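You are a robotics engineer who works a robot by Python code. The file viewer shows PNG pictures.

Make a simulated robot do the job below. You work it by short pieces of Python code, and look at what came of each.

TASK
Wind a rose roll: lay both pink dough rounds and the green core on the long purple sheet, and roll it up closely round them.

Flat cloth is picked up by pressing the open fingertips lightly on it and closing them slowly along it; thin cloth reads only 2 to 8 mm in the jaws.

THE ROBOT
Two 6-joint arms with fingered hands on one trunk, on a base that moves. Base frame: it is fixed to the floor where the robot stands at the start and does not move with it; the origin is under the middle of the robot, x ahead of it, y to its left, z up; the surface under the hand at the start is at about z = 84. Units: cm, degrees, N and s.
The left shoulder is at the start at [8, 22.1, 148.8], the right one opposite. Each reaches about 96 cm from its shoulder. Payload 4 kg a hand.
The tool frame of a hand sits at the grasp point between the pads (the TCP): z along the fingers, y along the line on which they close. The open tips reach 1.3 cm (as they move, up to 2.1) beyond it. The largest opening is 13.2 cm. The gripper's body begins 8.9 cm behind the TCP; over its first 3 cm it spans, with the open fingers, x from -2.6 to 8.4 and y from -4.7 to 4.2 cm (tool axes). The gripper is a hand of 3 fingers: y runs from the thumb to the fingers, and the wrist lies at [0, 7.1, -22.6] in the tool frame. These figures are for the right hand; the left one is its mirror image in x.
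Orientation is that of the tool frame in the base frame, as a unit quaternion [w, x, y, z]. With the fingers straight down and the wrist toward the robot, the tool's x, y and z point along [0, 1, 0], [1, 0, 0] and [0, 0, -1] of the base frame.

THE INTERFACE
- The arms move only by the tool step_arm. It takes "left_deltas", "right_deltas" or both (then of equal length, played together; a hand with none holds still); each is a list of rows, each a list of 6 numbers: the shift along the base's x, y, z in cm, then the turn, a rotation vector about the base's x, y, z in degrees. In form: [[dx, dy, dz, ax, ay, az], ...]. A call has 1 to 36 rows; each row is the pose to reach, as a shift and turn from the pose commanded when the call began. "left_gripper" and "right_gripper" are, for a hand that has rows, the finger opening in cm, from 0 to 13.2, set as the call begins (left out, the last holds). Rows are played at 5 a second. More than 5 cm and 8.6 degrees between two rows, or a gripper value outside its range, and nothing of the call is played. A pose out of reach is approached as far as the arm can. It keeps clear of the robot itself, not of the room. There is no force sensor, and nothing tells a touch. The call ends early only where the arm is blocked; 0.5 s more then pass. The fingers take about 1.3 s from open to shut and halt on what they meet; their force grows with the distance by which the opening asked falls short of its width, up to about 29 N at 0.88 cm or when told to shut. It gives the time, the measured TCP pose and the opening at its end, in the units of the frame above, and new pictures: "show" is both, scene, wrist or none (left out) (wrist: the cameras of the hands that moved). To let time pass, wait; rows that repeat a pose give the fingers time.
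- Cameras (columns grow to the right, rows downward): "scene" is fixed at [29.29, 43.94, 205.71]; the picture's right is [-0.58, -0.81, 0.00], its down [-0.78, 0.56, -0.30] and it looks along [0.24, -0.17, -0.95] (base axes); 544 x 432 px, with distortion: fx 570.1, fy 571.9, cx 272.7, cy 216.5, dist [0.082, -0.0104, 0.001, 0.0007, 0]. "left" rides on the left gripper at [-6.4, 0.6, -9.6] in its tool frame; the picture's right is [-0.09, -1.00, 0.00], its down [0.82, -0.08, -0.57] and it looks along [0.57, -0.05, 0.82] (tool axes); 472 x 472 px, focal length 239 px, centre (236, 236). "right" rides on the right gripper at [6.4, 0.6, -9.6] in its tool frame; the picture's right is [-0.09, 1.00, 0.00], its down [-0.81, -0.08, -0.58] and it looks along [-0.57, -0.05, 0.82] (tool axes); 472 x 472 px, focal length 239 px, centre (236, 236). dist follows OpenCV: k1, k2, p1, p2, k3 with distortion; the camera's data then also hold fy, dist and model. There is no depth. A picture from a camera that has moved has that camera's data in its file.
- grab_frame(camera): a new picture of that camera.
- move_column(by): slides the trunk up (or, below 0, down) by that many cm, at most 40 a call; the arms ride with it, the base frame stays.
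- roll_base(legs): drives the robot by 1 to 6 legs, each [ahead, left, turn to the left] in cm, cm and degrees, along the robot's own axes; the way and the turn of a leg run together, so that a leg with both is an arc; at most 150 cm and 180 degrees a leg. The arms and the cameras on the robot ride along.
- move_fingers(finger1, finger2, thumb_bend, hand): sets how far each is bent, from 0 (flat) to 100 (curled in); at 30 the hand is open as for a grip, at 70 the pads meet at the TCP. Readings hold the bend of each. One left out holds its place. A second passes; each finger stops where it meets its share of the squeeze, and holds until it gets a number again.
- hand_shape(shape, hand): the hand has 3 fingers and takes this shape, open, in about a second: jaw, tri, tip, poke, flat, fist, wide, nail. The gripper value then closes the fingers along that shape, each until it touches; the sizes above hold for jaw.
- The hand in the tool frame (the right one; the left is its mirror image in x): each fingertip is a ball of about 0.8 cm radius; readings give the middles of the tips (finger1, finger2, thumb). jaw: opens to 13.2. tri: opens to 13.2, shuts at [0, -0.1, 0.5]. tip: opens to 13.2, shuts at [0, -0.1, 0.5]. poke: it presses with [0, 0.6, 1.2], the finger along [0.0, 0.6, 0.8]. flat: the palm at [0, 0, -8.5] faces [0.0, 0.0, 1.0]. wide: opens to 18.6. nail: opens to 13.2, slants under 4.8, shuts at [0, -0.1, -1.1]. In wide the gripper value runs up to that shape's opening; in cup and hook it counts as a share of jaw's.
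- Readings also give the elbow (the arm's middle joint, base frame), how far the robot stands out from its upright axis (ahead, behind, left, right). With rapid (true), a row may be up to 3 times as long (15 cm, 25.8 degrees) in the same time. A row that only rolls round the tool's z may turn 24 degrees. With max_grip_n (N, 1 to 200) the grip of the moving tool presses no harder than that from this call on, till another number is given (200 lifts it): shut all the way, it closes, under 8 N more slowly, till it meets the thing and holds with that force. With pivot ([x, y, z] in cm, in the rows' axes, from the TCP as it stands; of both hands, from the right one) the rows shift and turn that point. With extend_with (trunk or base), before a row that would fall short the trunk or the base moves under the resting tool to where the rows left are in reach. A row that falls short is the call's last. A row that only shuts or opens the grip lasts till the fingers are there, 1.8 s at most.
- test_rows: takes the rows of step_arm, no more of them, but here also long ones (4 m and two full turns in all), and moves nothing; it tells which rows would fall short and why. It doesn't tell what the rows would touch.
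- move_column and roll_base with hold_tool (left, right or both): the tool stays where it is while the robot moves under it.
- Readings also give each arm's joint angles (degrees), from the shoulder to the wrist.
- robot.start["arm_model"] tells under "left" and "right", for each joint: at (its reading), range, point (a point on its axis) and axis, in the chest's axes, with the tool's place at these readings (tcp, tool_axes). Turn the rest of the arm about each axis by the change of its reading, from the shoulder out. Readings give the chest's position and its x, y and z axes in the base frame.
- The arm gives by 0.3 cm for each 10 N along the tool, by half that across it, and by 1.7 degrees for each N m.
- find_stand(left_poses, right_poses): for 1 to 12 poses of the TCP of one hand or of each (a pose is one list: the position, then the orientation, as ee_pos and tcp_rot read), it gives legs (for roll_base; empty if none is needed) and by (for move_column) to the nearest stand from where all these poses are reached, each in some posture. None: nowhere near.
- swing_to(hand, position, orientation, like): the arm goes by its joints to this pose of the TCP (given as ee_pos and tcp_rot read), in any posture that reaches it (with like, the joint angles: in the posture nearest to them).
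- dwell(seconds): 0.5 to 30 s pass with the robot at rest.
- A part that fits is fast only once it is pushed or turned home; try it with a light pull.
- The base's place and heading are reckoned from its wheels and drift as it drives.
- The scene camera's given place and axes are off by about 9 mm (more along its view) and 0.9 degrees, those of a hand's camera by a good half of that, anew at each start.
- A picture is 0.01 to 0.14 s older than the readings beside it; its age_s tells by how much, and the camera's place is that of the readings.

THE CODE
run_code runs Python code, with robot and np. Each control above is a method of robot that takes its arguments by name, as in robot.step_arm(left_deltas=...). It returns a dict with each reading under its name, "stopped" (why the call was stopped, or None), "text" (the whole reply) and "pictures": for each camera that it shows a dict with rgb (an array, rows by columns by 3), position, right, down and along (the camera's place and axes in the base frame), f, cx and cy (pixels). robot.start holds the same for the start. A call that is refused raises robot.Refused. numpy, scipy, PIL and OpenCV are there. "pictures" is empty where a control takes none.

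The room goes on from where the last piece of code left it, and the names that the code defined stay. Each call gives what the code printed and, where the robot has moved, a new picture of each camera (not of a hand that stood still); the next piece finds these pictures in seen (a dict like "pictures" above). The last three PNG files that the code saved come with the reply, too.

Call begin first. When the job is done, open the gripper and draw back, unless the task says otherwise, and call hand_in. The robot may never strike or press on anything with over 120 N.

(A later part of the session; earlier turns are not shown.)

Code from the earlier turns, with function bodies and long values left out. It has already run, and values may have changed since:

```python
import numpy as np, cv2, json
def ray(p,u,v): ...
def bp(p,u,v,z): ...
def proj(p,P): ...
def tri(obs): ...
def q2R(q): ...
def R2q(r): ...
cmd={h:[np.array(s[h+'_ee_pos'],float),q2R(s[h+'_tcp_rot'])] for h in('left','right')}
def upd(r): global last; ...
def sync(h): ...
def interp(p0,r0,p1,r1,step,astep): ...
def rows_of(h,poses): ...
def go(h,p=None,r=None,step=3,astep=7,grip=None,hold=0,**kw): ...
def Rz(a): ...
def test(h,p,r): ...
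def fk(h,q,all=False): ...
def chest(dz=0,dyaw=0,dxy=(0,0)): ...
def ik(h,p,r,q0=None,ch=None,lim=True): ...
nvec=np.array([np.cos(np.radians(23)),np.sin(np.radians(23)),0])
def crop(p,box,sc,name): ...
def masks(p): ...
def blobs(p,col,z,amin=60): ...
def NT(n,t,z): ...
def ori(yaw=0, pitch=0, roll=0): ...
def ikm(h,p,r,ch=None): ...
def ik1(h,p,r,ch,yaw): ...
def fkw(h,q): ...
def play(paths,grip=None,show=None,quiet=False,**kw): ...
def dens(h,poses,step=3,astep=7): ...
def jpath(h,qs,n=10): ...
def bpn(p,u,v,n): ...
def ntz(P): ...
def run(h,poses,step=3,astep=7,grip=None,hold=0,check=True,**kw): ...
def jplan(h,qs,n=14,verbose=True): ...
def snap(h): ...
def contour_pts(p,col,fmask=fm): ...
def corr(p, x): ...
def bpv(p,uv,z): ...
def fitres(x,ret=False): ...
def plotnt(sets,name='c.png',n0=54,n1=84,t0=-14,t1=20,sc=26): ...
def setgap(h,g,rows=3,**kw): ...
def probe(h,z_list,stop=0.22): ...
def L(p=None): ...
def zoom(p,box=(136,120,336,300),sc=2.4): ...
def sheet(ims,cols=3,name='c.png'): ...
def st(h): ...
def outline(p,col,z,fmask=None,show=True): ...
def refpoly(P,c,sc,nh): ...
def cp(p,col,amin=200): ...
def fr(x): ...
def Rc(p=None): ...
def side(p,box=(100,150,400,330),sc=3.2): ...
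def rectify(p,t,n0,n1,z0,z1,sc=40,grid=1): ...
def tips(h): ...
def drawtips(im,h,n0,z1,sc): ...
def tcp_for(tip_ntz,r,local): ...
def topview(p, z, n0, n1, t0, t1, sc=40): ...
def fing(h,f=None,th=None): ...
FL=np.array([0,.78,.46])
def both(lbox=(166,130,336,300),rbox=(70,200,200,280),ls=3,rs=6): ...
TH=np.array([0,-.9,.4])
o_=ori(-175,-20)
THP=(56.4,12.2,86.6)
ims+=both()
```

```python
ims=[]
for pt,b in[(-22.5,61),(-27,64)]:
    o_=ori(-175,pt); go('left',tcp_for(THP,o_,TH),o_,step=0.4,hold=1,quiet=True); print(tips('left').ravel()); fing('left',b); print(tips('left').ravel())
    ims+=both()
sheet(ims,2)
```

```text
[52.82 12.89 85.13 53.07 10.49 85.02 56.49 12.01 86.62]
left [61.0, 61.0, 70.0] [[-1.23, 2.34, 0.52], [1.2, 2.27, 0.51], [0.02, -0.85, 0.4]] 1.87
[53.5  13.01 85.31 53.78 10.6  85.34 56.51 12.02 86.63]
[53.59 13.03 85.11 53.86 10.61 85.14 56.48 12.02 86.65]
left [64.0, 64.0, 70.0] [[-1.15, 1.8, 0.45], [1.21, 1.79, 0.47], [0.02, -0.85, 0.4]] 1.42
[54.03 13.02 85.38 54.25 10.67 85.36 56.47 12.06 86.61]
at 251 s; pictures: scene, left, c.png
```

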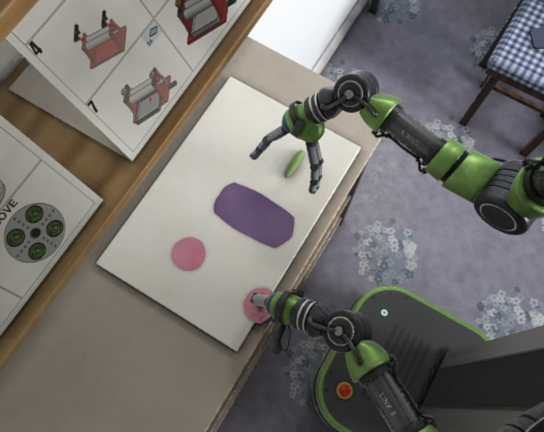

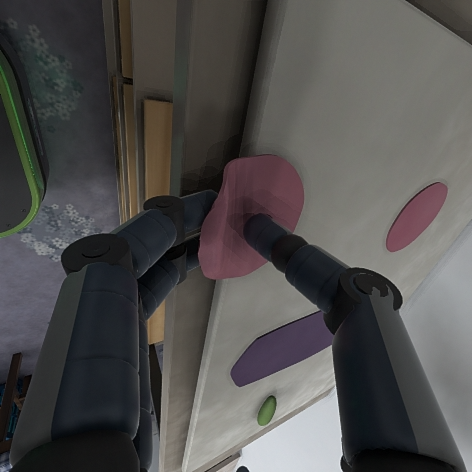

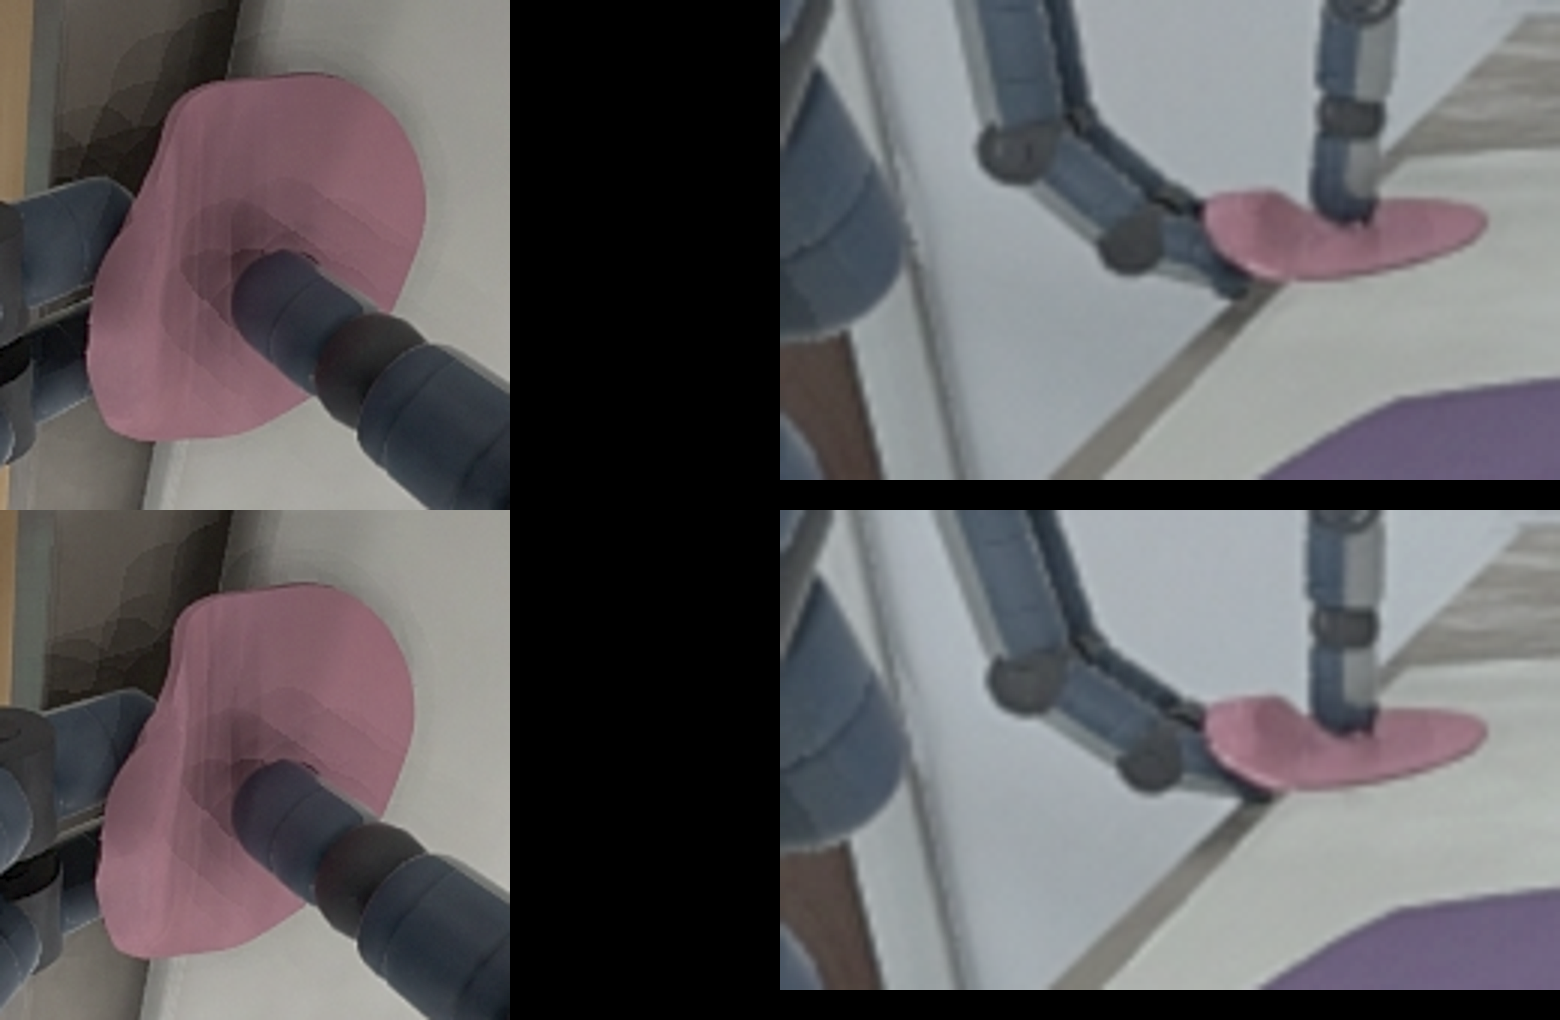

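```python
o_=ori(-175,-33); THP=(56.3,12.2,86.7); go('left',tcp_for(THP,o_,TH),o_,step=0.4,hold=1,quiet=True)
fing('left',70); print(tips('left').ravel())
fing('left',71.5,71); print(tips('left').ravel())
ims=both()
go('left',cmd['left'][0]+[0,0,2],step=0.3,hold=2); ims+=both(rbox=(70,180,200,260))
sheet(ims,2)
```

```text
left [70.0, 70.0, 70.0] [[-1.21, 0.82, 0.48], [1.24, 0.87, 0.44], [0.02, -0.85, 0.4]] 0.58
[54.81 13.22 85.76 54.96 10.77 85.77 56.26 12.11 86.74]
left [71.0, 71.0, 70.0] [[-1.21, 0.79, 0.38], [1.17, 0.54, 0.41], [0.06, -0.82, 0.4]] 0.42
[54.7  13.21 85.81 55.14 10.86 85.91 56.18 12.06 86.66]
left t 255.2 ntz [55.42 12.17 88.4 ] err [ 0.06  0.09 -0.15] aerr [0.11 0.07 0.13] gap 0.42
at 255 s; pictures: scene, left, c.png
```

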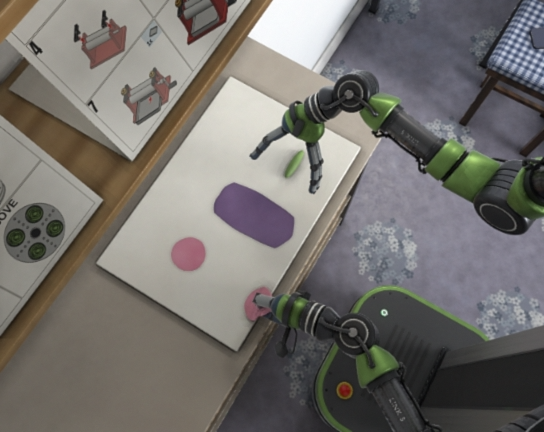

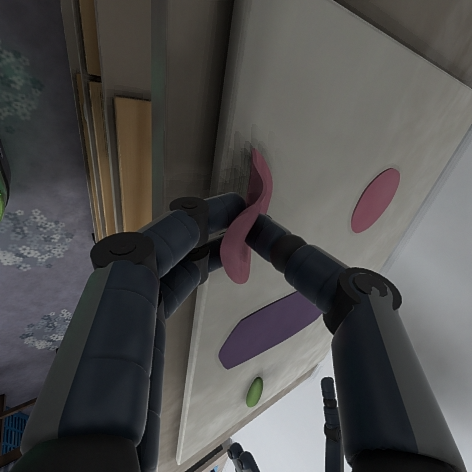

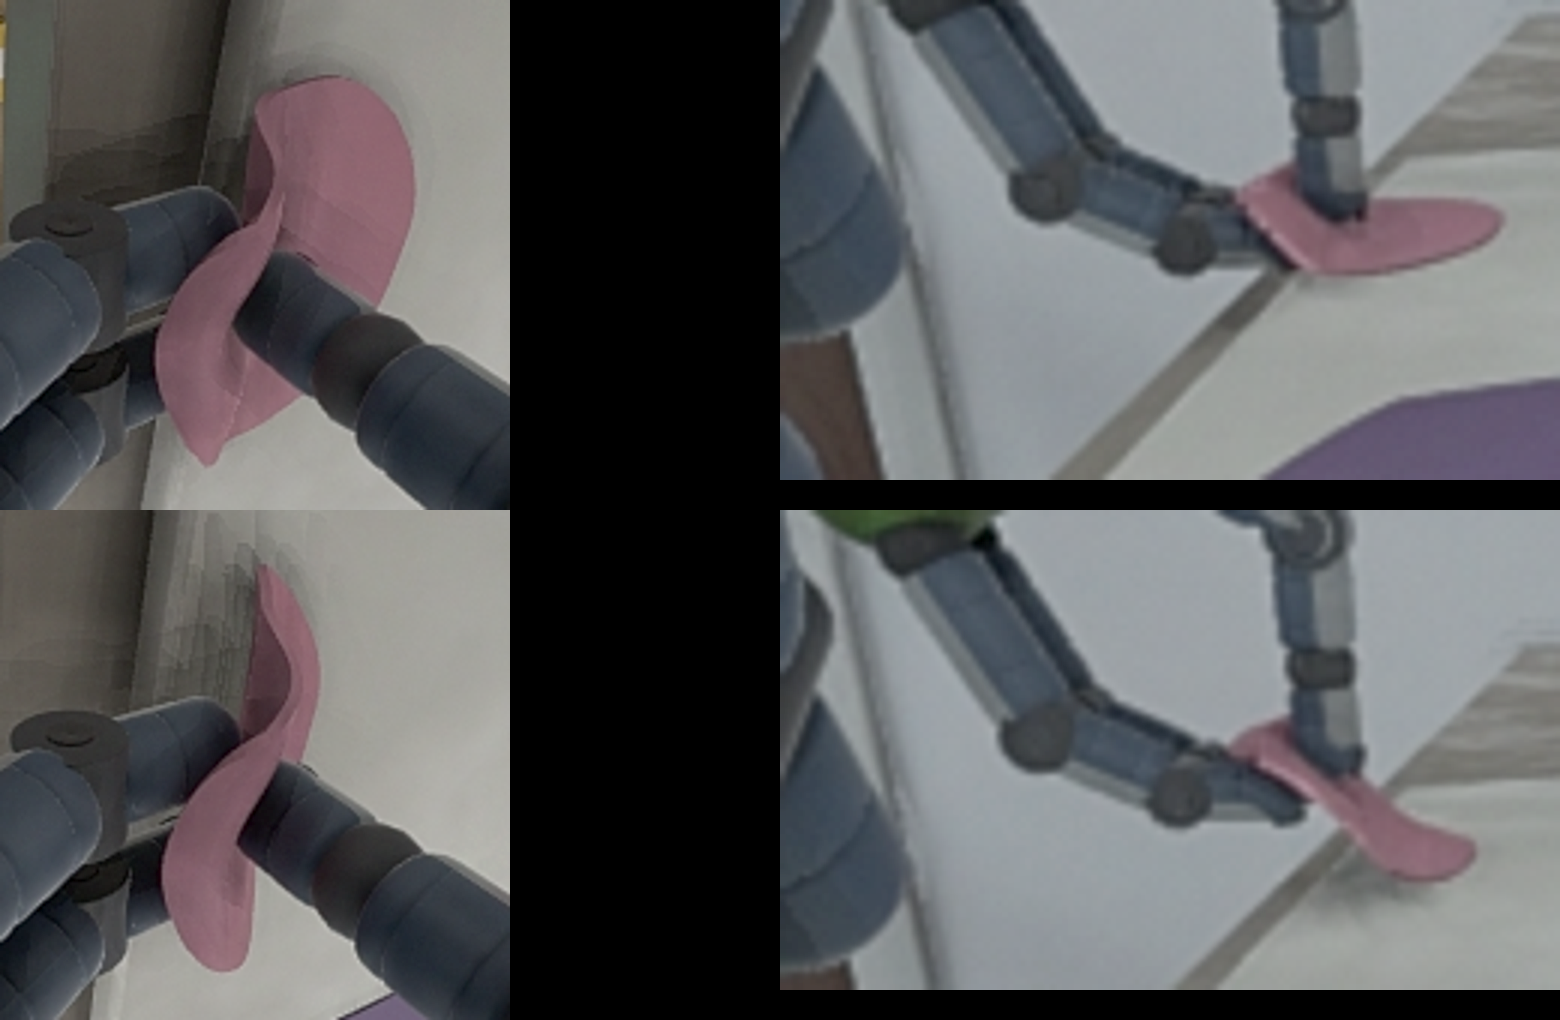

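```python
go('left',cmd['left'][0]+[0,0,3],step=0.4,hold=1)
o_=ori(-180,-38)
r=run('left',[(NT(60,5,91.5),ori(-178,-35)),(NT(67.8,-4.4,91.5),o_)],step=1,astep=3,hold=2)
pr=Rc(); pl=L()
sheet([zoom(pl,(136,100,376,340),3),rectify(pr,-4.4,56,80,83,97,30)],2)
```

```text
left t 257.3 ntz [55.51 12.07 91.59] err [0.18 0.03 0.04] aerr [0.11 0.07 0.13] gap 0.42
left t 262.7 ntz [67.94 -4.54 91.61] err [ 0.18 -0.07  0.11] aerr [-0.25 -0.04  0.04] gap 0.42
at 263 s; pictures: scene, left, c.png
```

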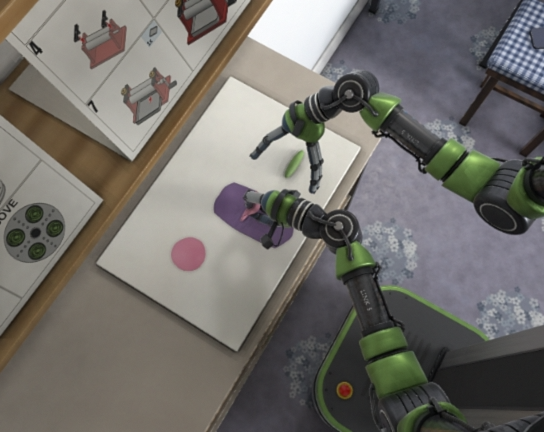

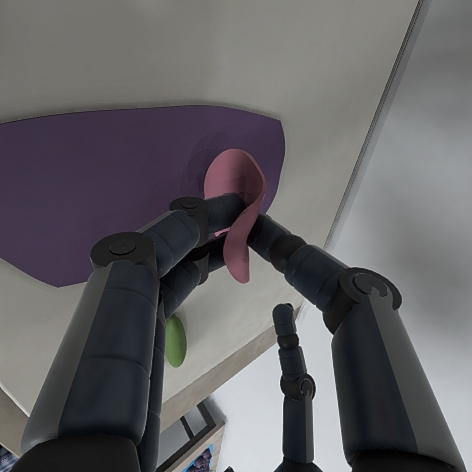

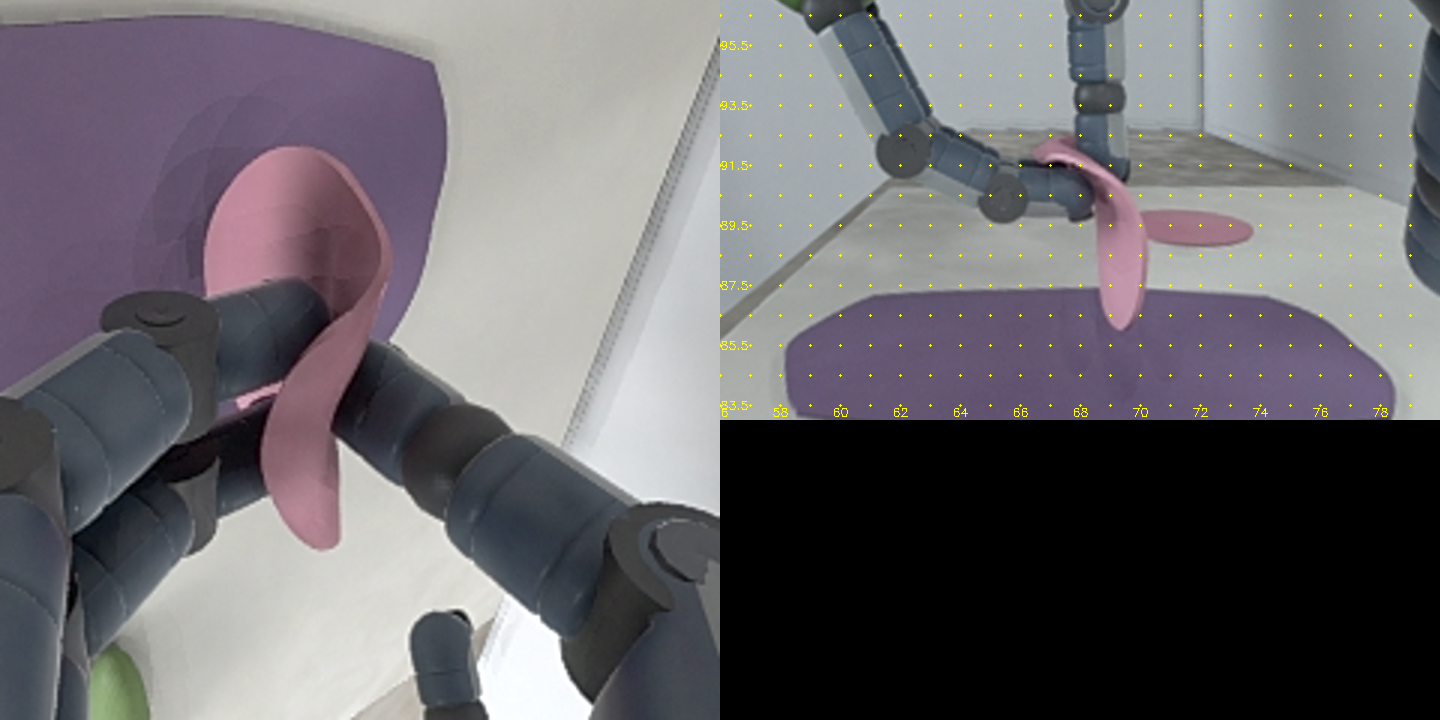

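```python
def view(n0=58,n1=80,z0=83.5,z1=94,t=-4.4,sc=32): return rectify(Rc(),t,n0,n1,z0,z1,sc)
ims=[]
go('left',NT(71.2,-4.4,91.6),step=0.6,hold=2,quiet=True); ims.append(view())
for n,z in[(70.9,90.7),(69.6,89.6),(68.5,88.5)]:
    go('left',NT(n,-4.4,z),step=0.4,hold=1,quiet=True); ims.append(view())
sheet(ims,2)
```

```text
at 268 s; pictures: scene, left, c.png
```

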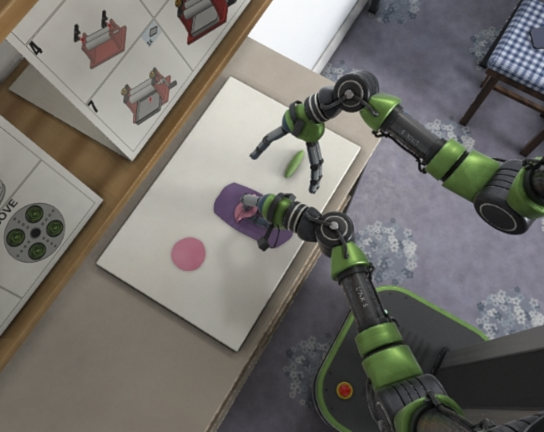

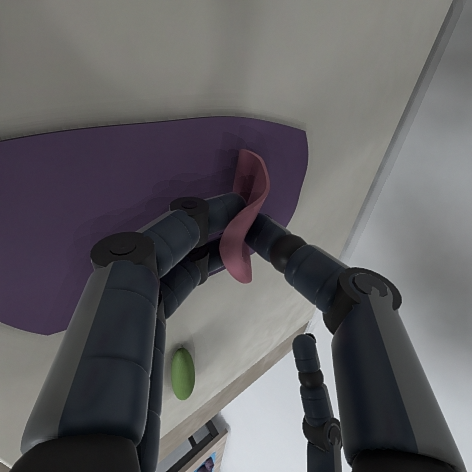

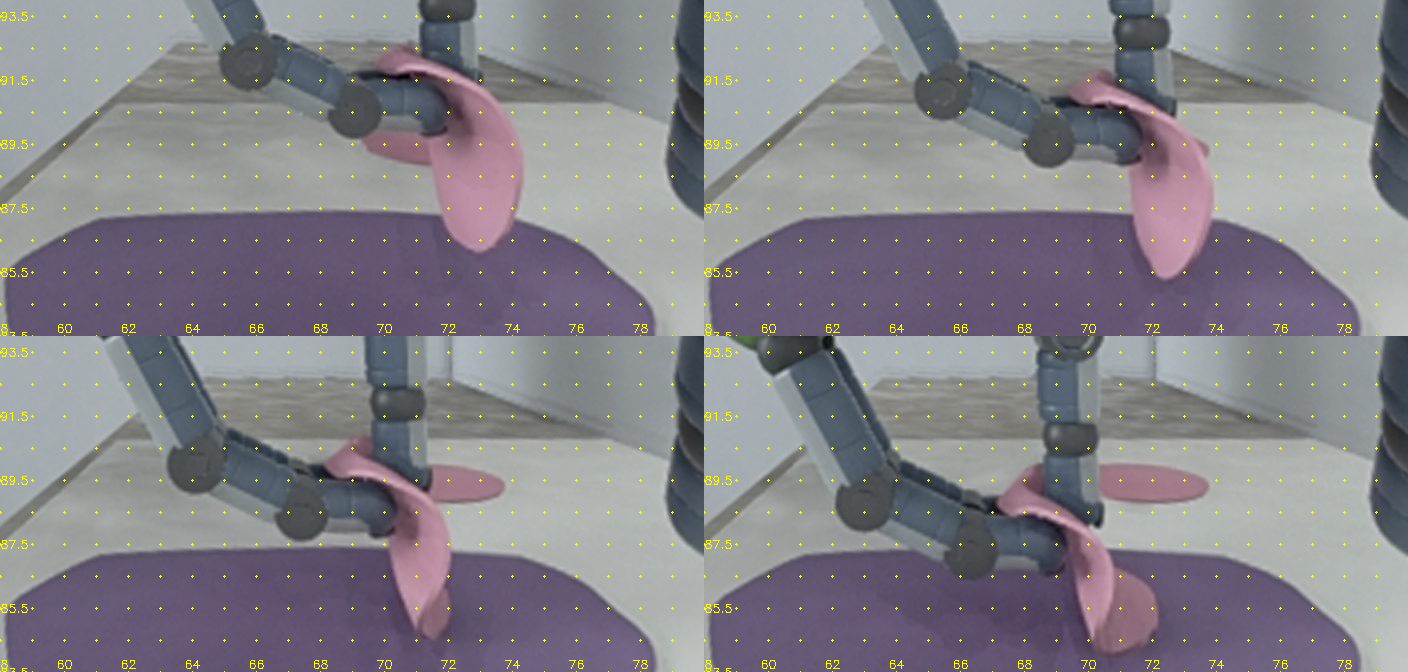

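```python
ims=[]
go('left',NT(67.3,-4.4,87.5),step=0.3,hold=1); ims.append(view()); print(tips('left').ravel())
fing('left',None,62); ims.append(view())
go('left',NT(65.8,-4.4,87.5),step=0.3,hold=1); ims.append(view())
go('left',NT(64.0,-4.4,87.6),step=0.3,hold=1); ims.append(view())
sheet(ims,2)
```

```text
left t 269.8 ntz [67.39 -4.54 87.44] err [ 0.14 -0.1  -0.06] aerr [-0.17  0.08 -0.02] gap 0.42
[67.   -3.33 86.65 67.22 -5.71 86.79 68.28 -4.6  87.63]
left [71.0, 71.0, 62.0] [[-1.16, 0.63, 0.44], [1.17, 0.54, 0.41], [0.05, -2.25, 0.45]] 1.59
left t 272.0 ntz [65.97 -4.41 87.62] err [0.16 0.06 0.12] aerr [-0.17  0.08 -0.02] gap 1.59
left t 273.7 ntz [64.09 -4.44 87.48] err [ 0.1   0.   -0.12] aerr [-0.17  0.08 -0.02] gap 1.59
at 274 s; pictures: scene, left, c.png
```

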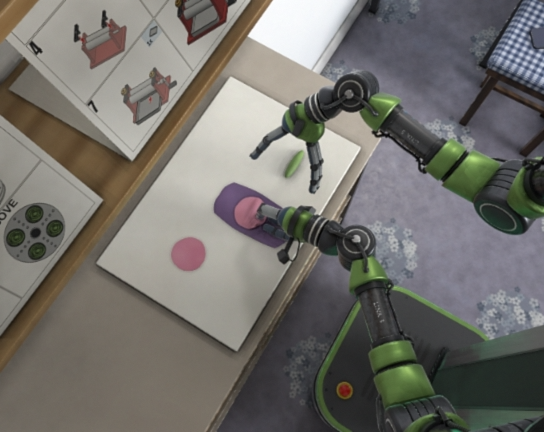

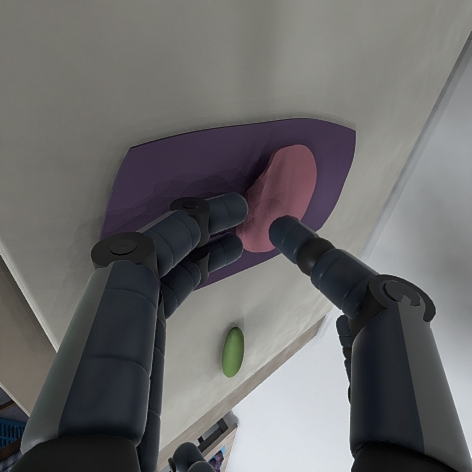

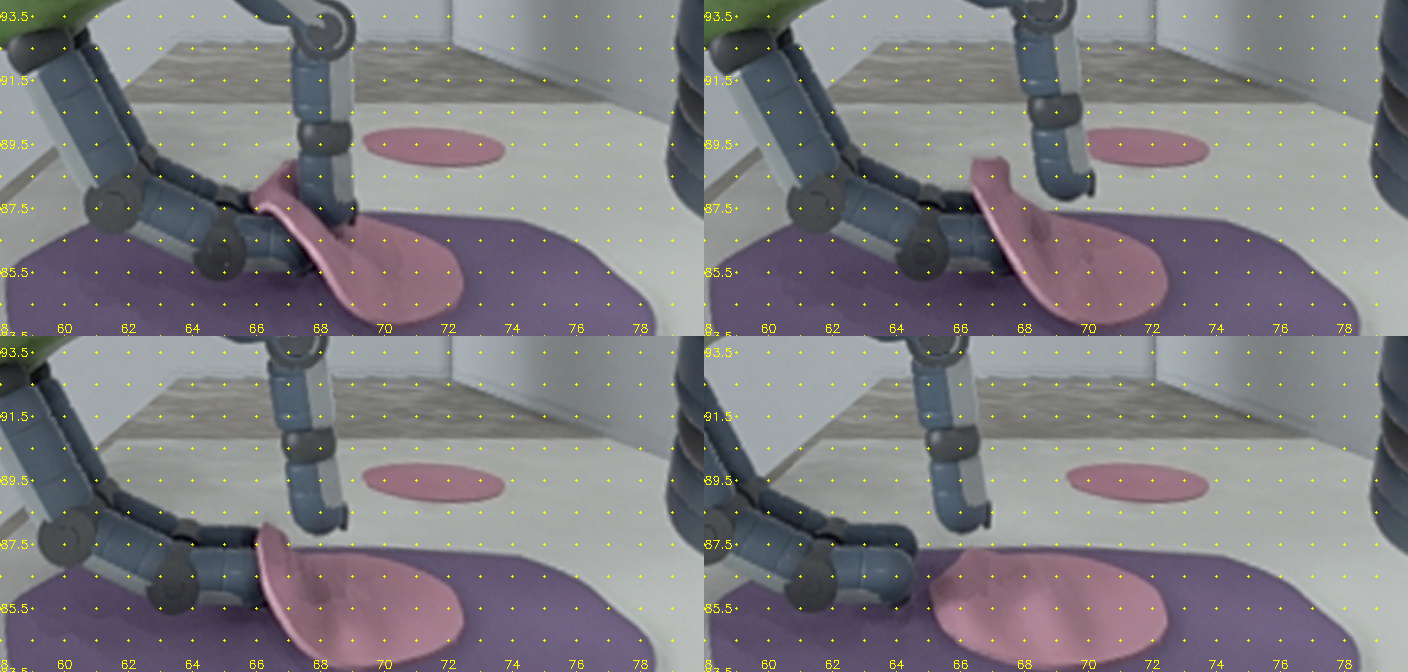

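```python
go('left',NT(63.5,-4.4,91),step=1,quiet=True)
run('left',[(NT(68,-4,96),ori(-180))],grip=10,hold=2)
p=L(); outline(p,'pink',85.7); outline(p,'purple',85.5)
sheet([topview(p,85.6,56,80,-11,3,42),view(sc=42,z1=90)],1)
```

```text
left t 277.6 ntz [68.04 -4.08 95.89] err [ 0.07 -0.06 -0.11] aerr [0.06 0.1  0.1 ] gap 10.07
pink min [64.97 -8.4 ] max [72.27 -0.76] mid [68.62 -4.58]
purple min [58.26 -9.44] max [77.02  0.46] mid [67.64 -4.49]
at 278 s; pictures: scene, left, c.png
```

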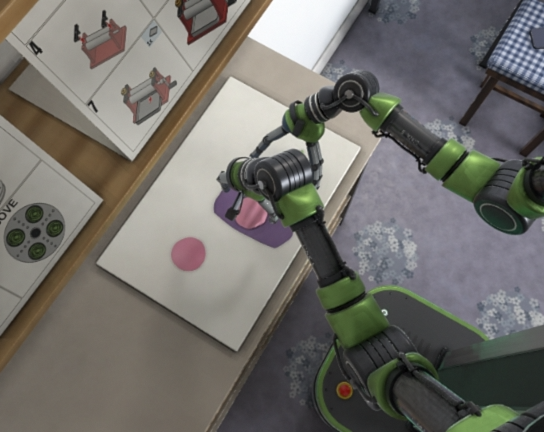

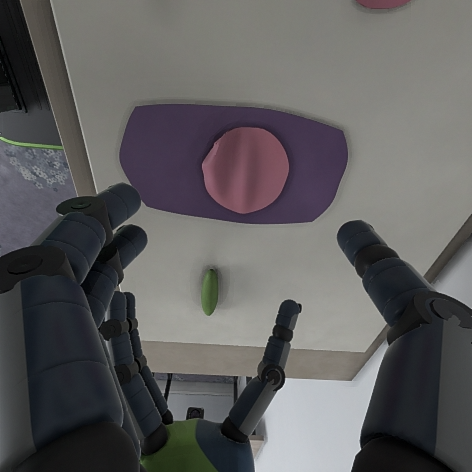

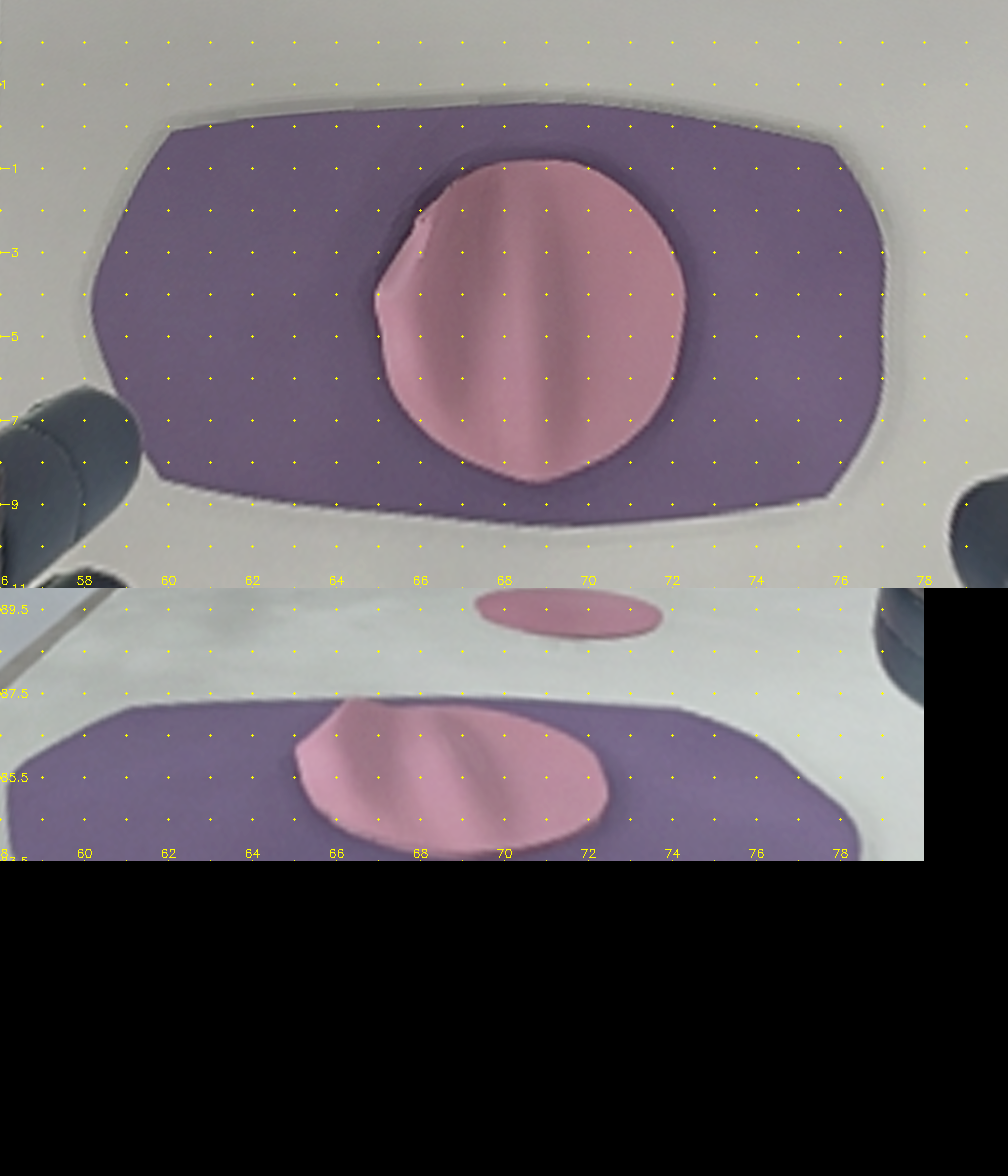

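```python
o_=ori(-180,-20); FL=np.array([0,.78,.46])
fing('left',70,48)
def at(n,t,z,o=None,loc=None,h='left',**kw):
    o=cmd[h][1] if o is None else o
    return go(h,tcp_for((n,t,z),o,FL if loc is None else loc),o,**kw)
def vs(): return view(63,75,83.5,89,sc=55)
ims=[vs()]
at(68.7,-4.5,88,o_,quiet=True); at(68.7,-4.5,87,step=.5,quiet=True)
zc=tcp_for((68,0,0),o_,FL)[2]
probe('left',zc+np.array([86.8,86.65,86.55,86.45,86.35]),stop=0.13); print(tips('left').ravel())
upd(robot.dwell(seconds=2)); ims.append(vs())
at(68.7,-4.5,89,step=.5,hold=3,quiet=True); ims.append(vs())
sheet(ims,2)
```

```text
left [69.0, 69.0, 47.0] [[-1.23, 0.83, 0.63], [1.16, 0.82, 0.53], [0.0, -4.61, 0.35]] 4.13
z 87.50 meas 87.41 e -0.09 tipz [0.49 0.55 0.35] tipy [ 0.79  0.85 -4.61] aerr [-0.02 -0.11 -0.23]
z 87.35 meas 87.42 e 0.07 tipz [0.48 0.55 0.35] tipy [ 0.81  0.85 -4.61] aerr [-0.02 -0.11 -0.23]
[68.7  -3.36 86.69 68.67 -5.8  86.61 73.74 -4.63 88.68]
at 286 s; pictures: scene, left, c.png
```

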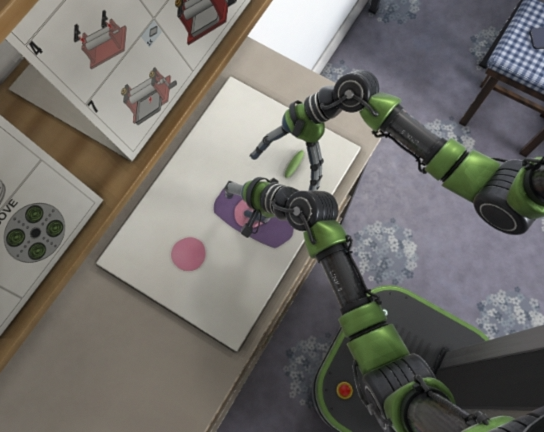

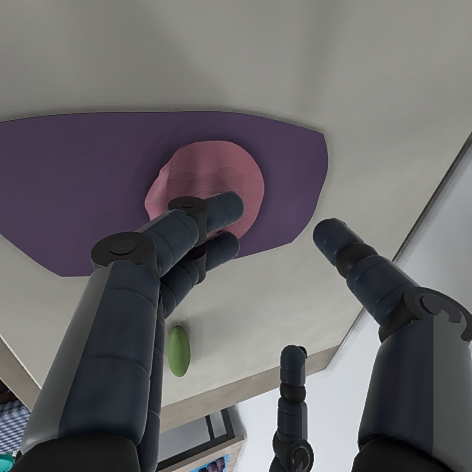

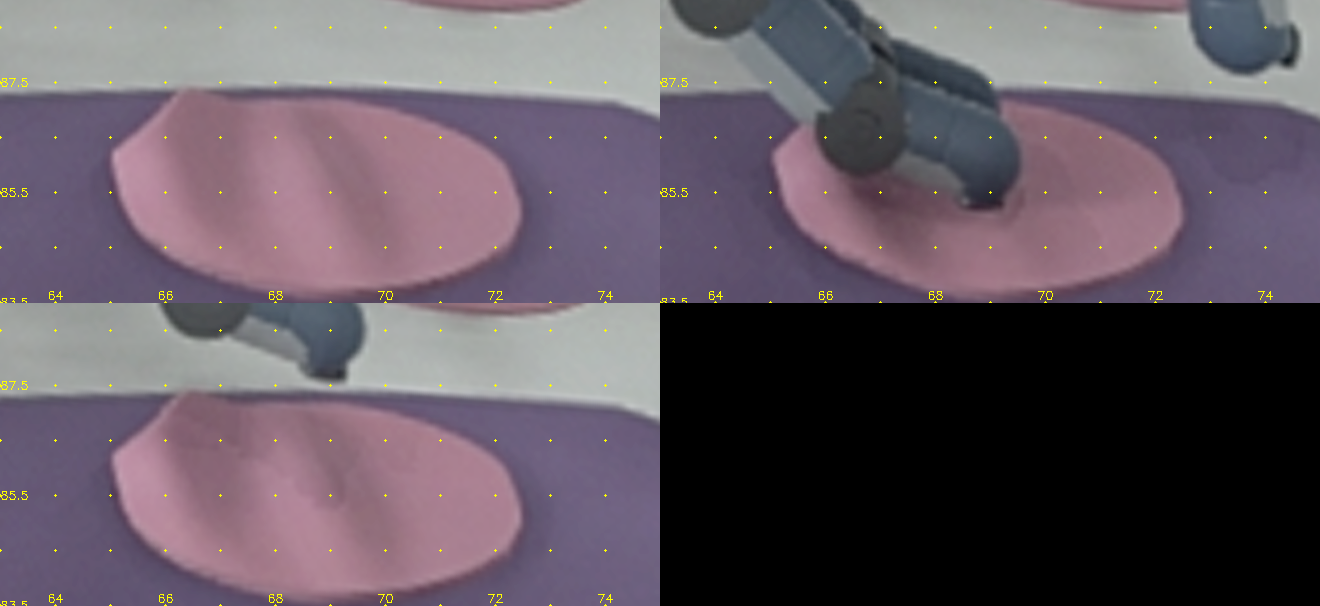

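```python
ims=[]
at(68.7,-4.5,87,step=.5,quiet=True)
probe('left',zc+np.array([86.65,86.55,86.45,86.35]),stop=0.25); print(tips('left').ravel())
upd(robot.dwell(seconds=4)); ims.append(vs()); st('left')
at(68.7,-4.5,89,step=.5,hold=3,quiet=True); ims.append(vs())
sheet(ims,2)
```

```text
z 87.35 meas 87.44 e 0.09 tipz [0.48 0.55 0.35] tipy [ 0.81  0.85 -4.61] aerr [ 0.02 -0.02 -0.06]
z 87.25 meas 87.19 e -0.06 tipz [0.53 0.54 0.35] tipy [ 0.75  0.71 -4.61] aerr [ 0.02 -0.02 -0.06]
z 87.15 meas 87.22 e 0.07 tipz [0.53 0.54 0.35] tipy [ 0.75  0.71 -4.61] aerr [ 0.02 -0.02 -0.06]
z 87.05 meas 87.22 e 0.17 tipz [0.53 0.54 0.35] tipy [ 0.75  0.71 -4.61] aerr [ 0.02 -0.02 -0.06]
[68.69 -3.28 86.47 68.73 -5.64 86.47 73.66 -4.44 88.47]
left ntz [69.21 -4.43 87.22] cmd [69.28 -4.5  87.05] gap 3.86 [[-1.15, 0.75, 0.53], [1.21, 0.71, 0.54], [0.0, -4.61, 0.35]]
at 296 s; pictures: scene, c.png
```

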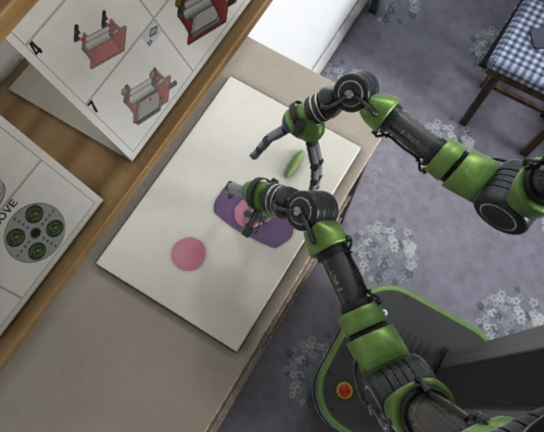

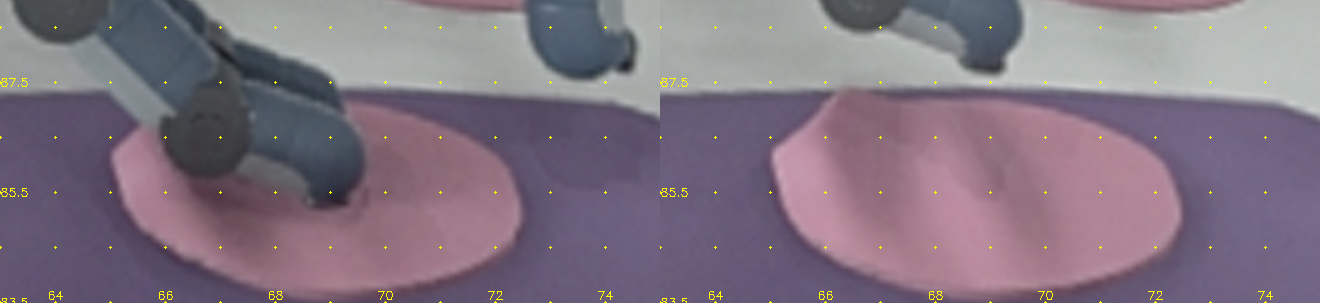

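```python
go('left',cmd['left'][0]+[0,0,3],quiet=True)
run('left',[(NT(74,9,94),ori(-177))],hold=2)
p=L(); outline(p,'pink',85.5)
o_=ori(-177,-14)
at(76.5,10.4,88,o_,quiet=True); at(76.5,10.4,87,step=.5,quiet=True)
zc=tcp_for((68,0,0),o_,FL)[2]
probe('left',zc+np.array([86.6,86.45,86.35,86.25,86.15]),stop=0.2); print(tips('left').ravel())
ims=[zoom(snap('left'))]
go('left',cmd['left'][0]-2.5*nvec,step=0.3,hold=2); print(tips('left').ravel())
ims.append(zoom(snap('left'))); sheet(ims,2)
```

```text
left t 299.1 ntz [74.14  8.88 94.01] err [ 0.18 -0.06  0.01] aerr [ 0.06  0.1  -0.11] gap 3.99
pink min [72.1   6.65] max [79.51 14.1 ] mid [75.8  10.38]
z 87.24 meas 87.15 e -0.09 tipz [0.56 0.46 0.35] tipy [ 0.69  0.86 -4.61] aerr [ 0.02  0.08 -0.14]
z 87.09 meas 87.11 e 0.02 tipz [0.56 0.46 0.35] tipy [ 0.69  0.86 -4.61] aerr [ 0.02  0.08 -0.14]
z 86.99 meas 87.10 e 0.11 tipz [0.45 0.49 0.35] tipy [ 0.76  0.69 -4.61] aerr [ 0.02  0.08 -0.14]
z 86.89 meas 87.08 e 0.19 tipz [0.45 0.49 0.35] tipy [ 0.76  0.69 -4.61] aerr [ 0.02  0.08 -0.14]
[76.54 11.58 86.46 76.74  9.13 86.44 81.78 10.59 87.85]
left t 306.1 ntz [74.68 10.4  86.94] err [ 0.05 -0.02  0.05] aerr [ 0.02  0.08 -0.14] gap 3.79
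[74.22 11.58 86.39 74.19  9.26 86.43 79.23 10.62 87.71]
at 306 s; pictures: scene, left, c.png
```

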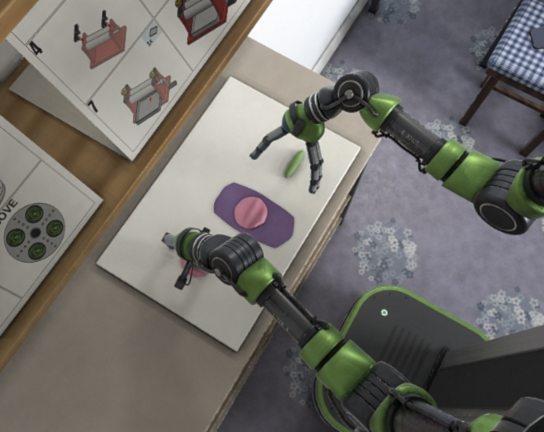

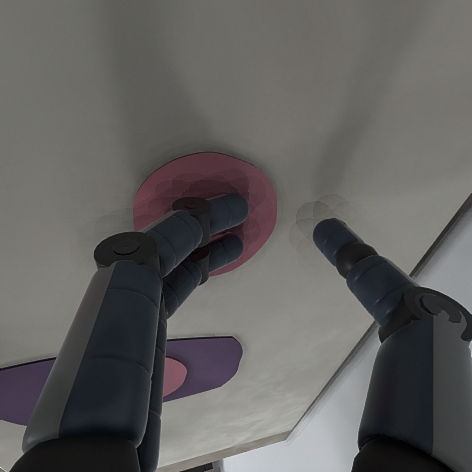

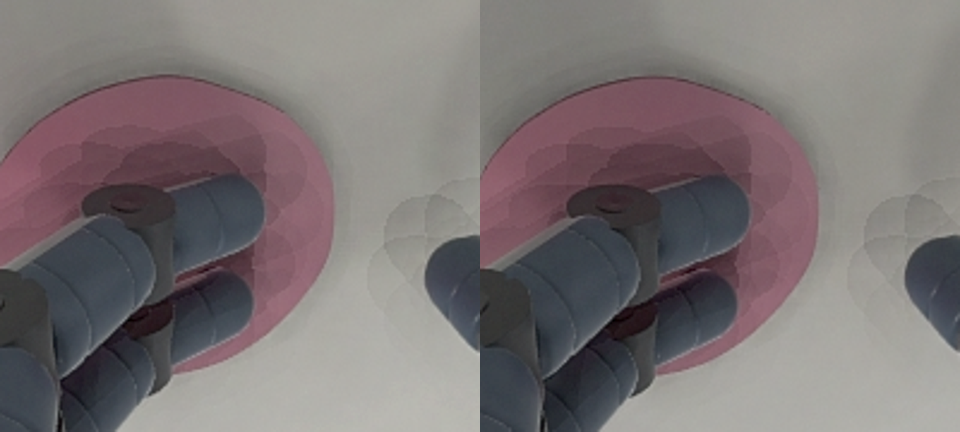

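```python
ims=[]
for d in(8,7):
    go('left',cmd['left'][0]-d*nvec-[0,0,0.02],step=0.4,hold=1); print(tips('left').ravel()); p=L(); ims.append(zoom(p))
    P=[ntz(bpv(p,c,85.5)) for c in cp(p,'pink')]; print([(q[:,0].min().round(2),q[:,0].max().round(2),q[:,1].mean().round(1)) for q in P])
sheet(ims,2)
```

```text
left t 310.8 ntz [66.73 10.39 86.88] err [ 0.09 -0.    0.01] aerr [ 0.02  0.08 -0.14] gap 3.73
[66.29 11.57 86.43 66.38  9.12 86.32 71.28 10.62 87.65]
[(np.float64(65.0), np.float64(72.55), np.float64(-5.0)), (np.float64(61.67), np.float64(69.07), np.float64(11.3))]
left t 314.7 ntz [59.72 10.39 86.89] err [ 0.08 -0.01  0.04] aerr [-0.14  0.05 -0.16] gap 3.81
[59.26 11.62 86.29 59.3   9.1  86.31 64.27 10.62 87.66]
[(np.float64(65.31), np.float64(72.84), np.float64(-5.1)), (np.float64(54.47), np.float64(61.9), np.float64(11.4))]
at 315 s; pictures: scene, left, c.png
```

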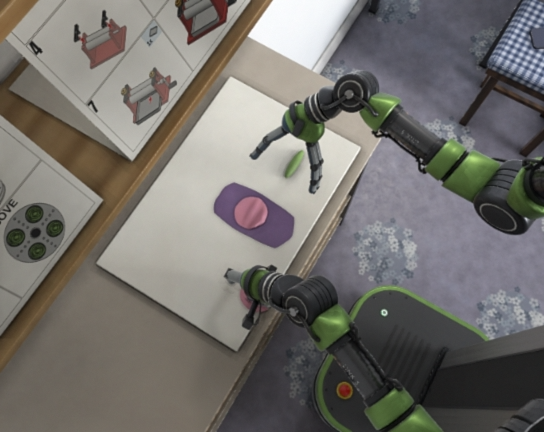

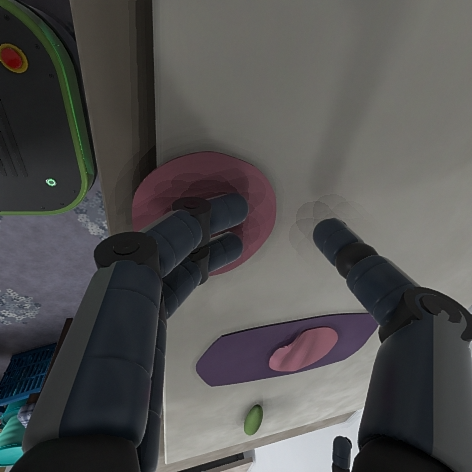

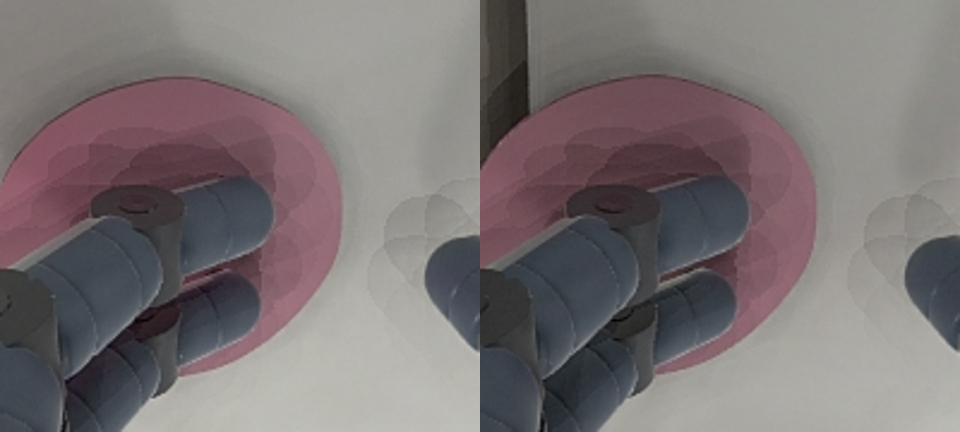

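```python
go('left',cmd['left'][0]-0.9*nvec,step=0.3,hold=1,quiet=True)
go('left',cmd['left'][0]+[0,0,2],step=0.5,quiet=True)
o_=ori(-177,-18)
at(57.0,10.3,89.5,o_,TH,quiet=True); fing('left',53,70)
p=L(); P=[ntz(bpv(p,c,85.5)) for c in cp(p,'pink')]; print([(q.min(0),q.max(0)) for q in P])
at(57.0,10.3,87.2,o_,TH,step=.6,quiet=True)
zc=tcp_for((0,0,0),o_,TH)[2]
probe('left',zc+np.array([86.8,86.65,86.55,86.45]),stop=0.2); print(tips('left').ravel())
sheet(both((146,130,336,300)),2)
```

```text
left [53.0, 53.0, 70.0] [[-1.2, 3.55, 0.51], [1.19, 3.51, 0.44], [-0.06, -0.89, 0.41]] 3.15
[(array([65.27, -9.06, 85.5 ]), array([71.86, -2.34, 85.5 ])), (array([53.54,  6.86, 85.5 ]), array([60.98, 14.28, 85.5 ]))]
z 86.90 meas 86.85 e -0.05 tipz [0.5  0.5  0.41] tipy [ 3.57  3.55 -0.89] aerr [ 0.07  0.23 -0.07]
z 86.75 meas 86.69 e -0.06 tipz [0.5  0.5  0.41] tipy [ 3.57  3.55 -0.89] aerr [ 0.07  0.23 -0.07]
z 86.65 meas 86.64 e -0.01 tipz [0.5  0.5  0.41] tipy [ 3.57  3.55 -0.89] aerr [ 0.07  0.23 -0.07]
z 86.55 meas 86.68 e 0.13 tipz [0.5  0.5  0.41] tipy [ 3.57  3.55 -0.89] aerr [ 0.07  0.23 -0.07]
[52.69 11.38 85.11 52.82  9.07 85.11 56.96 10.44 86.56]
at 323 s; pictures: scene, left, c.png
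```

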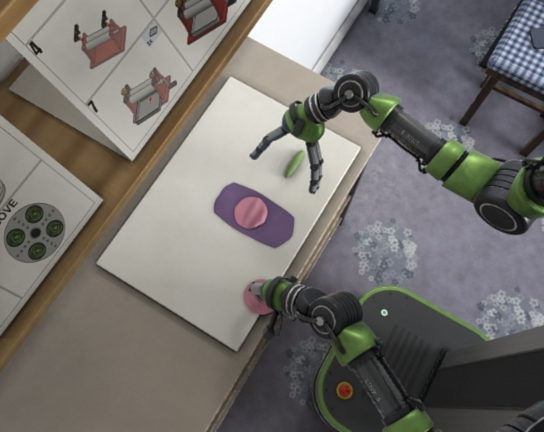

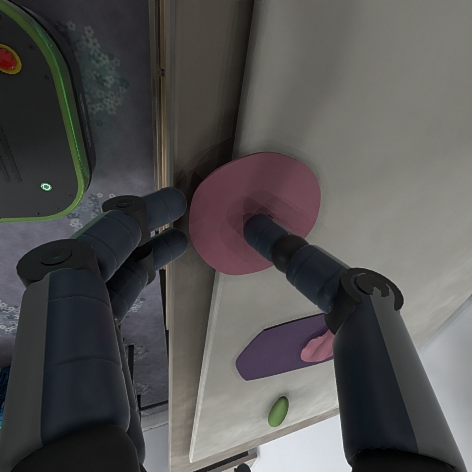

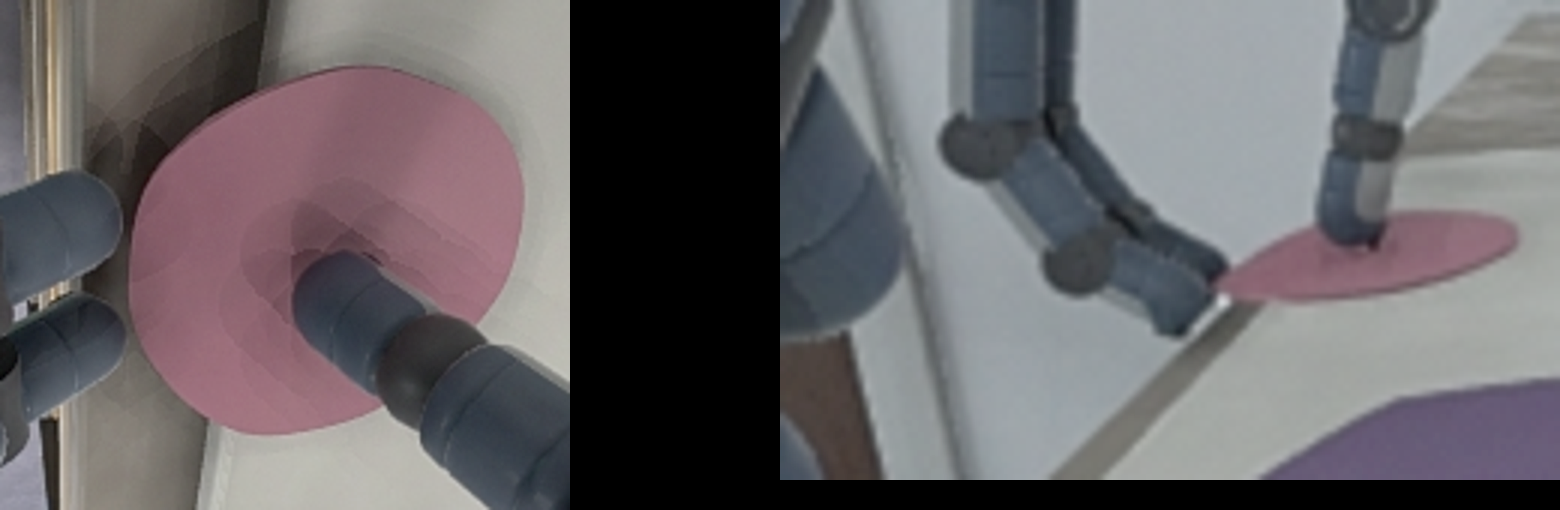

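```python
ims=[]; THP=(57.0,10.3,86.47)
o_=ori(-177,-19); at(*THP,o_,TH,quiet=True); fing('left',57); print(tips('left').ravel()); ims+=both((146,130,336,300))
o_=ori(-177,-8); at(*THP,o_,TH,astep=2,quiet=True); print(tips('left').ravel()); ims+=both((146,130,336,300))
sheet(ims,2)
```

```text
left [56.0, 56.0, 70.0] [[-1.19, 3.18, 0.47], [1.18, 3.15, 0.46], [-0.06, -0.89, 0.41]] 2.71
[53.13 11.37 85.17 53.27  9.   85.19 57.01 10.43 86.55]
[52.91 11.23 85.9  53.05  8.86 85.92 57.15 10.23 86.62]
at 326 s; pictures: scene, left, c.png
```

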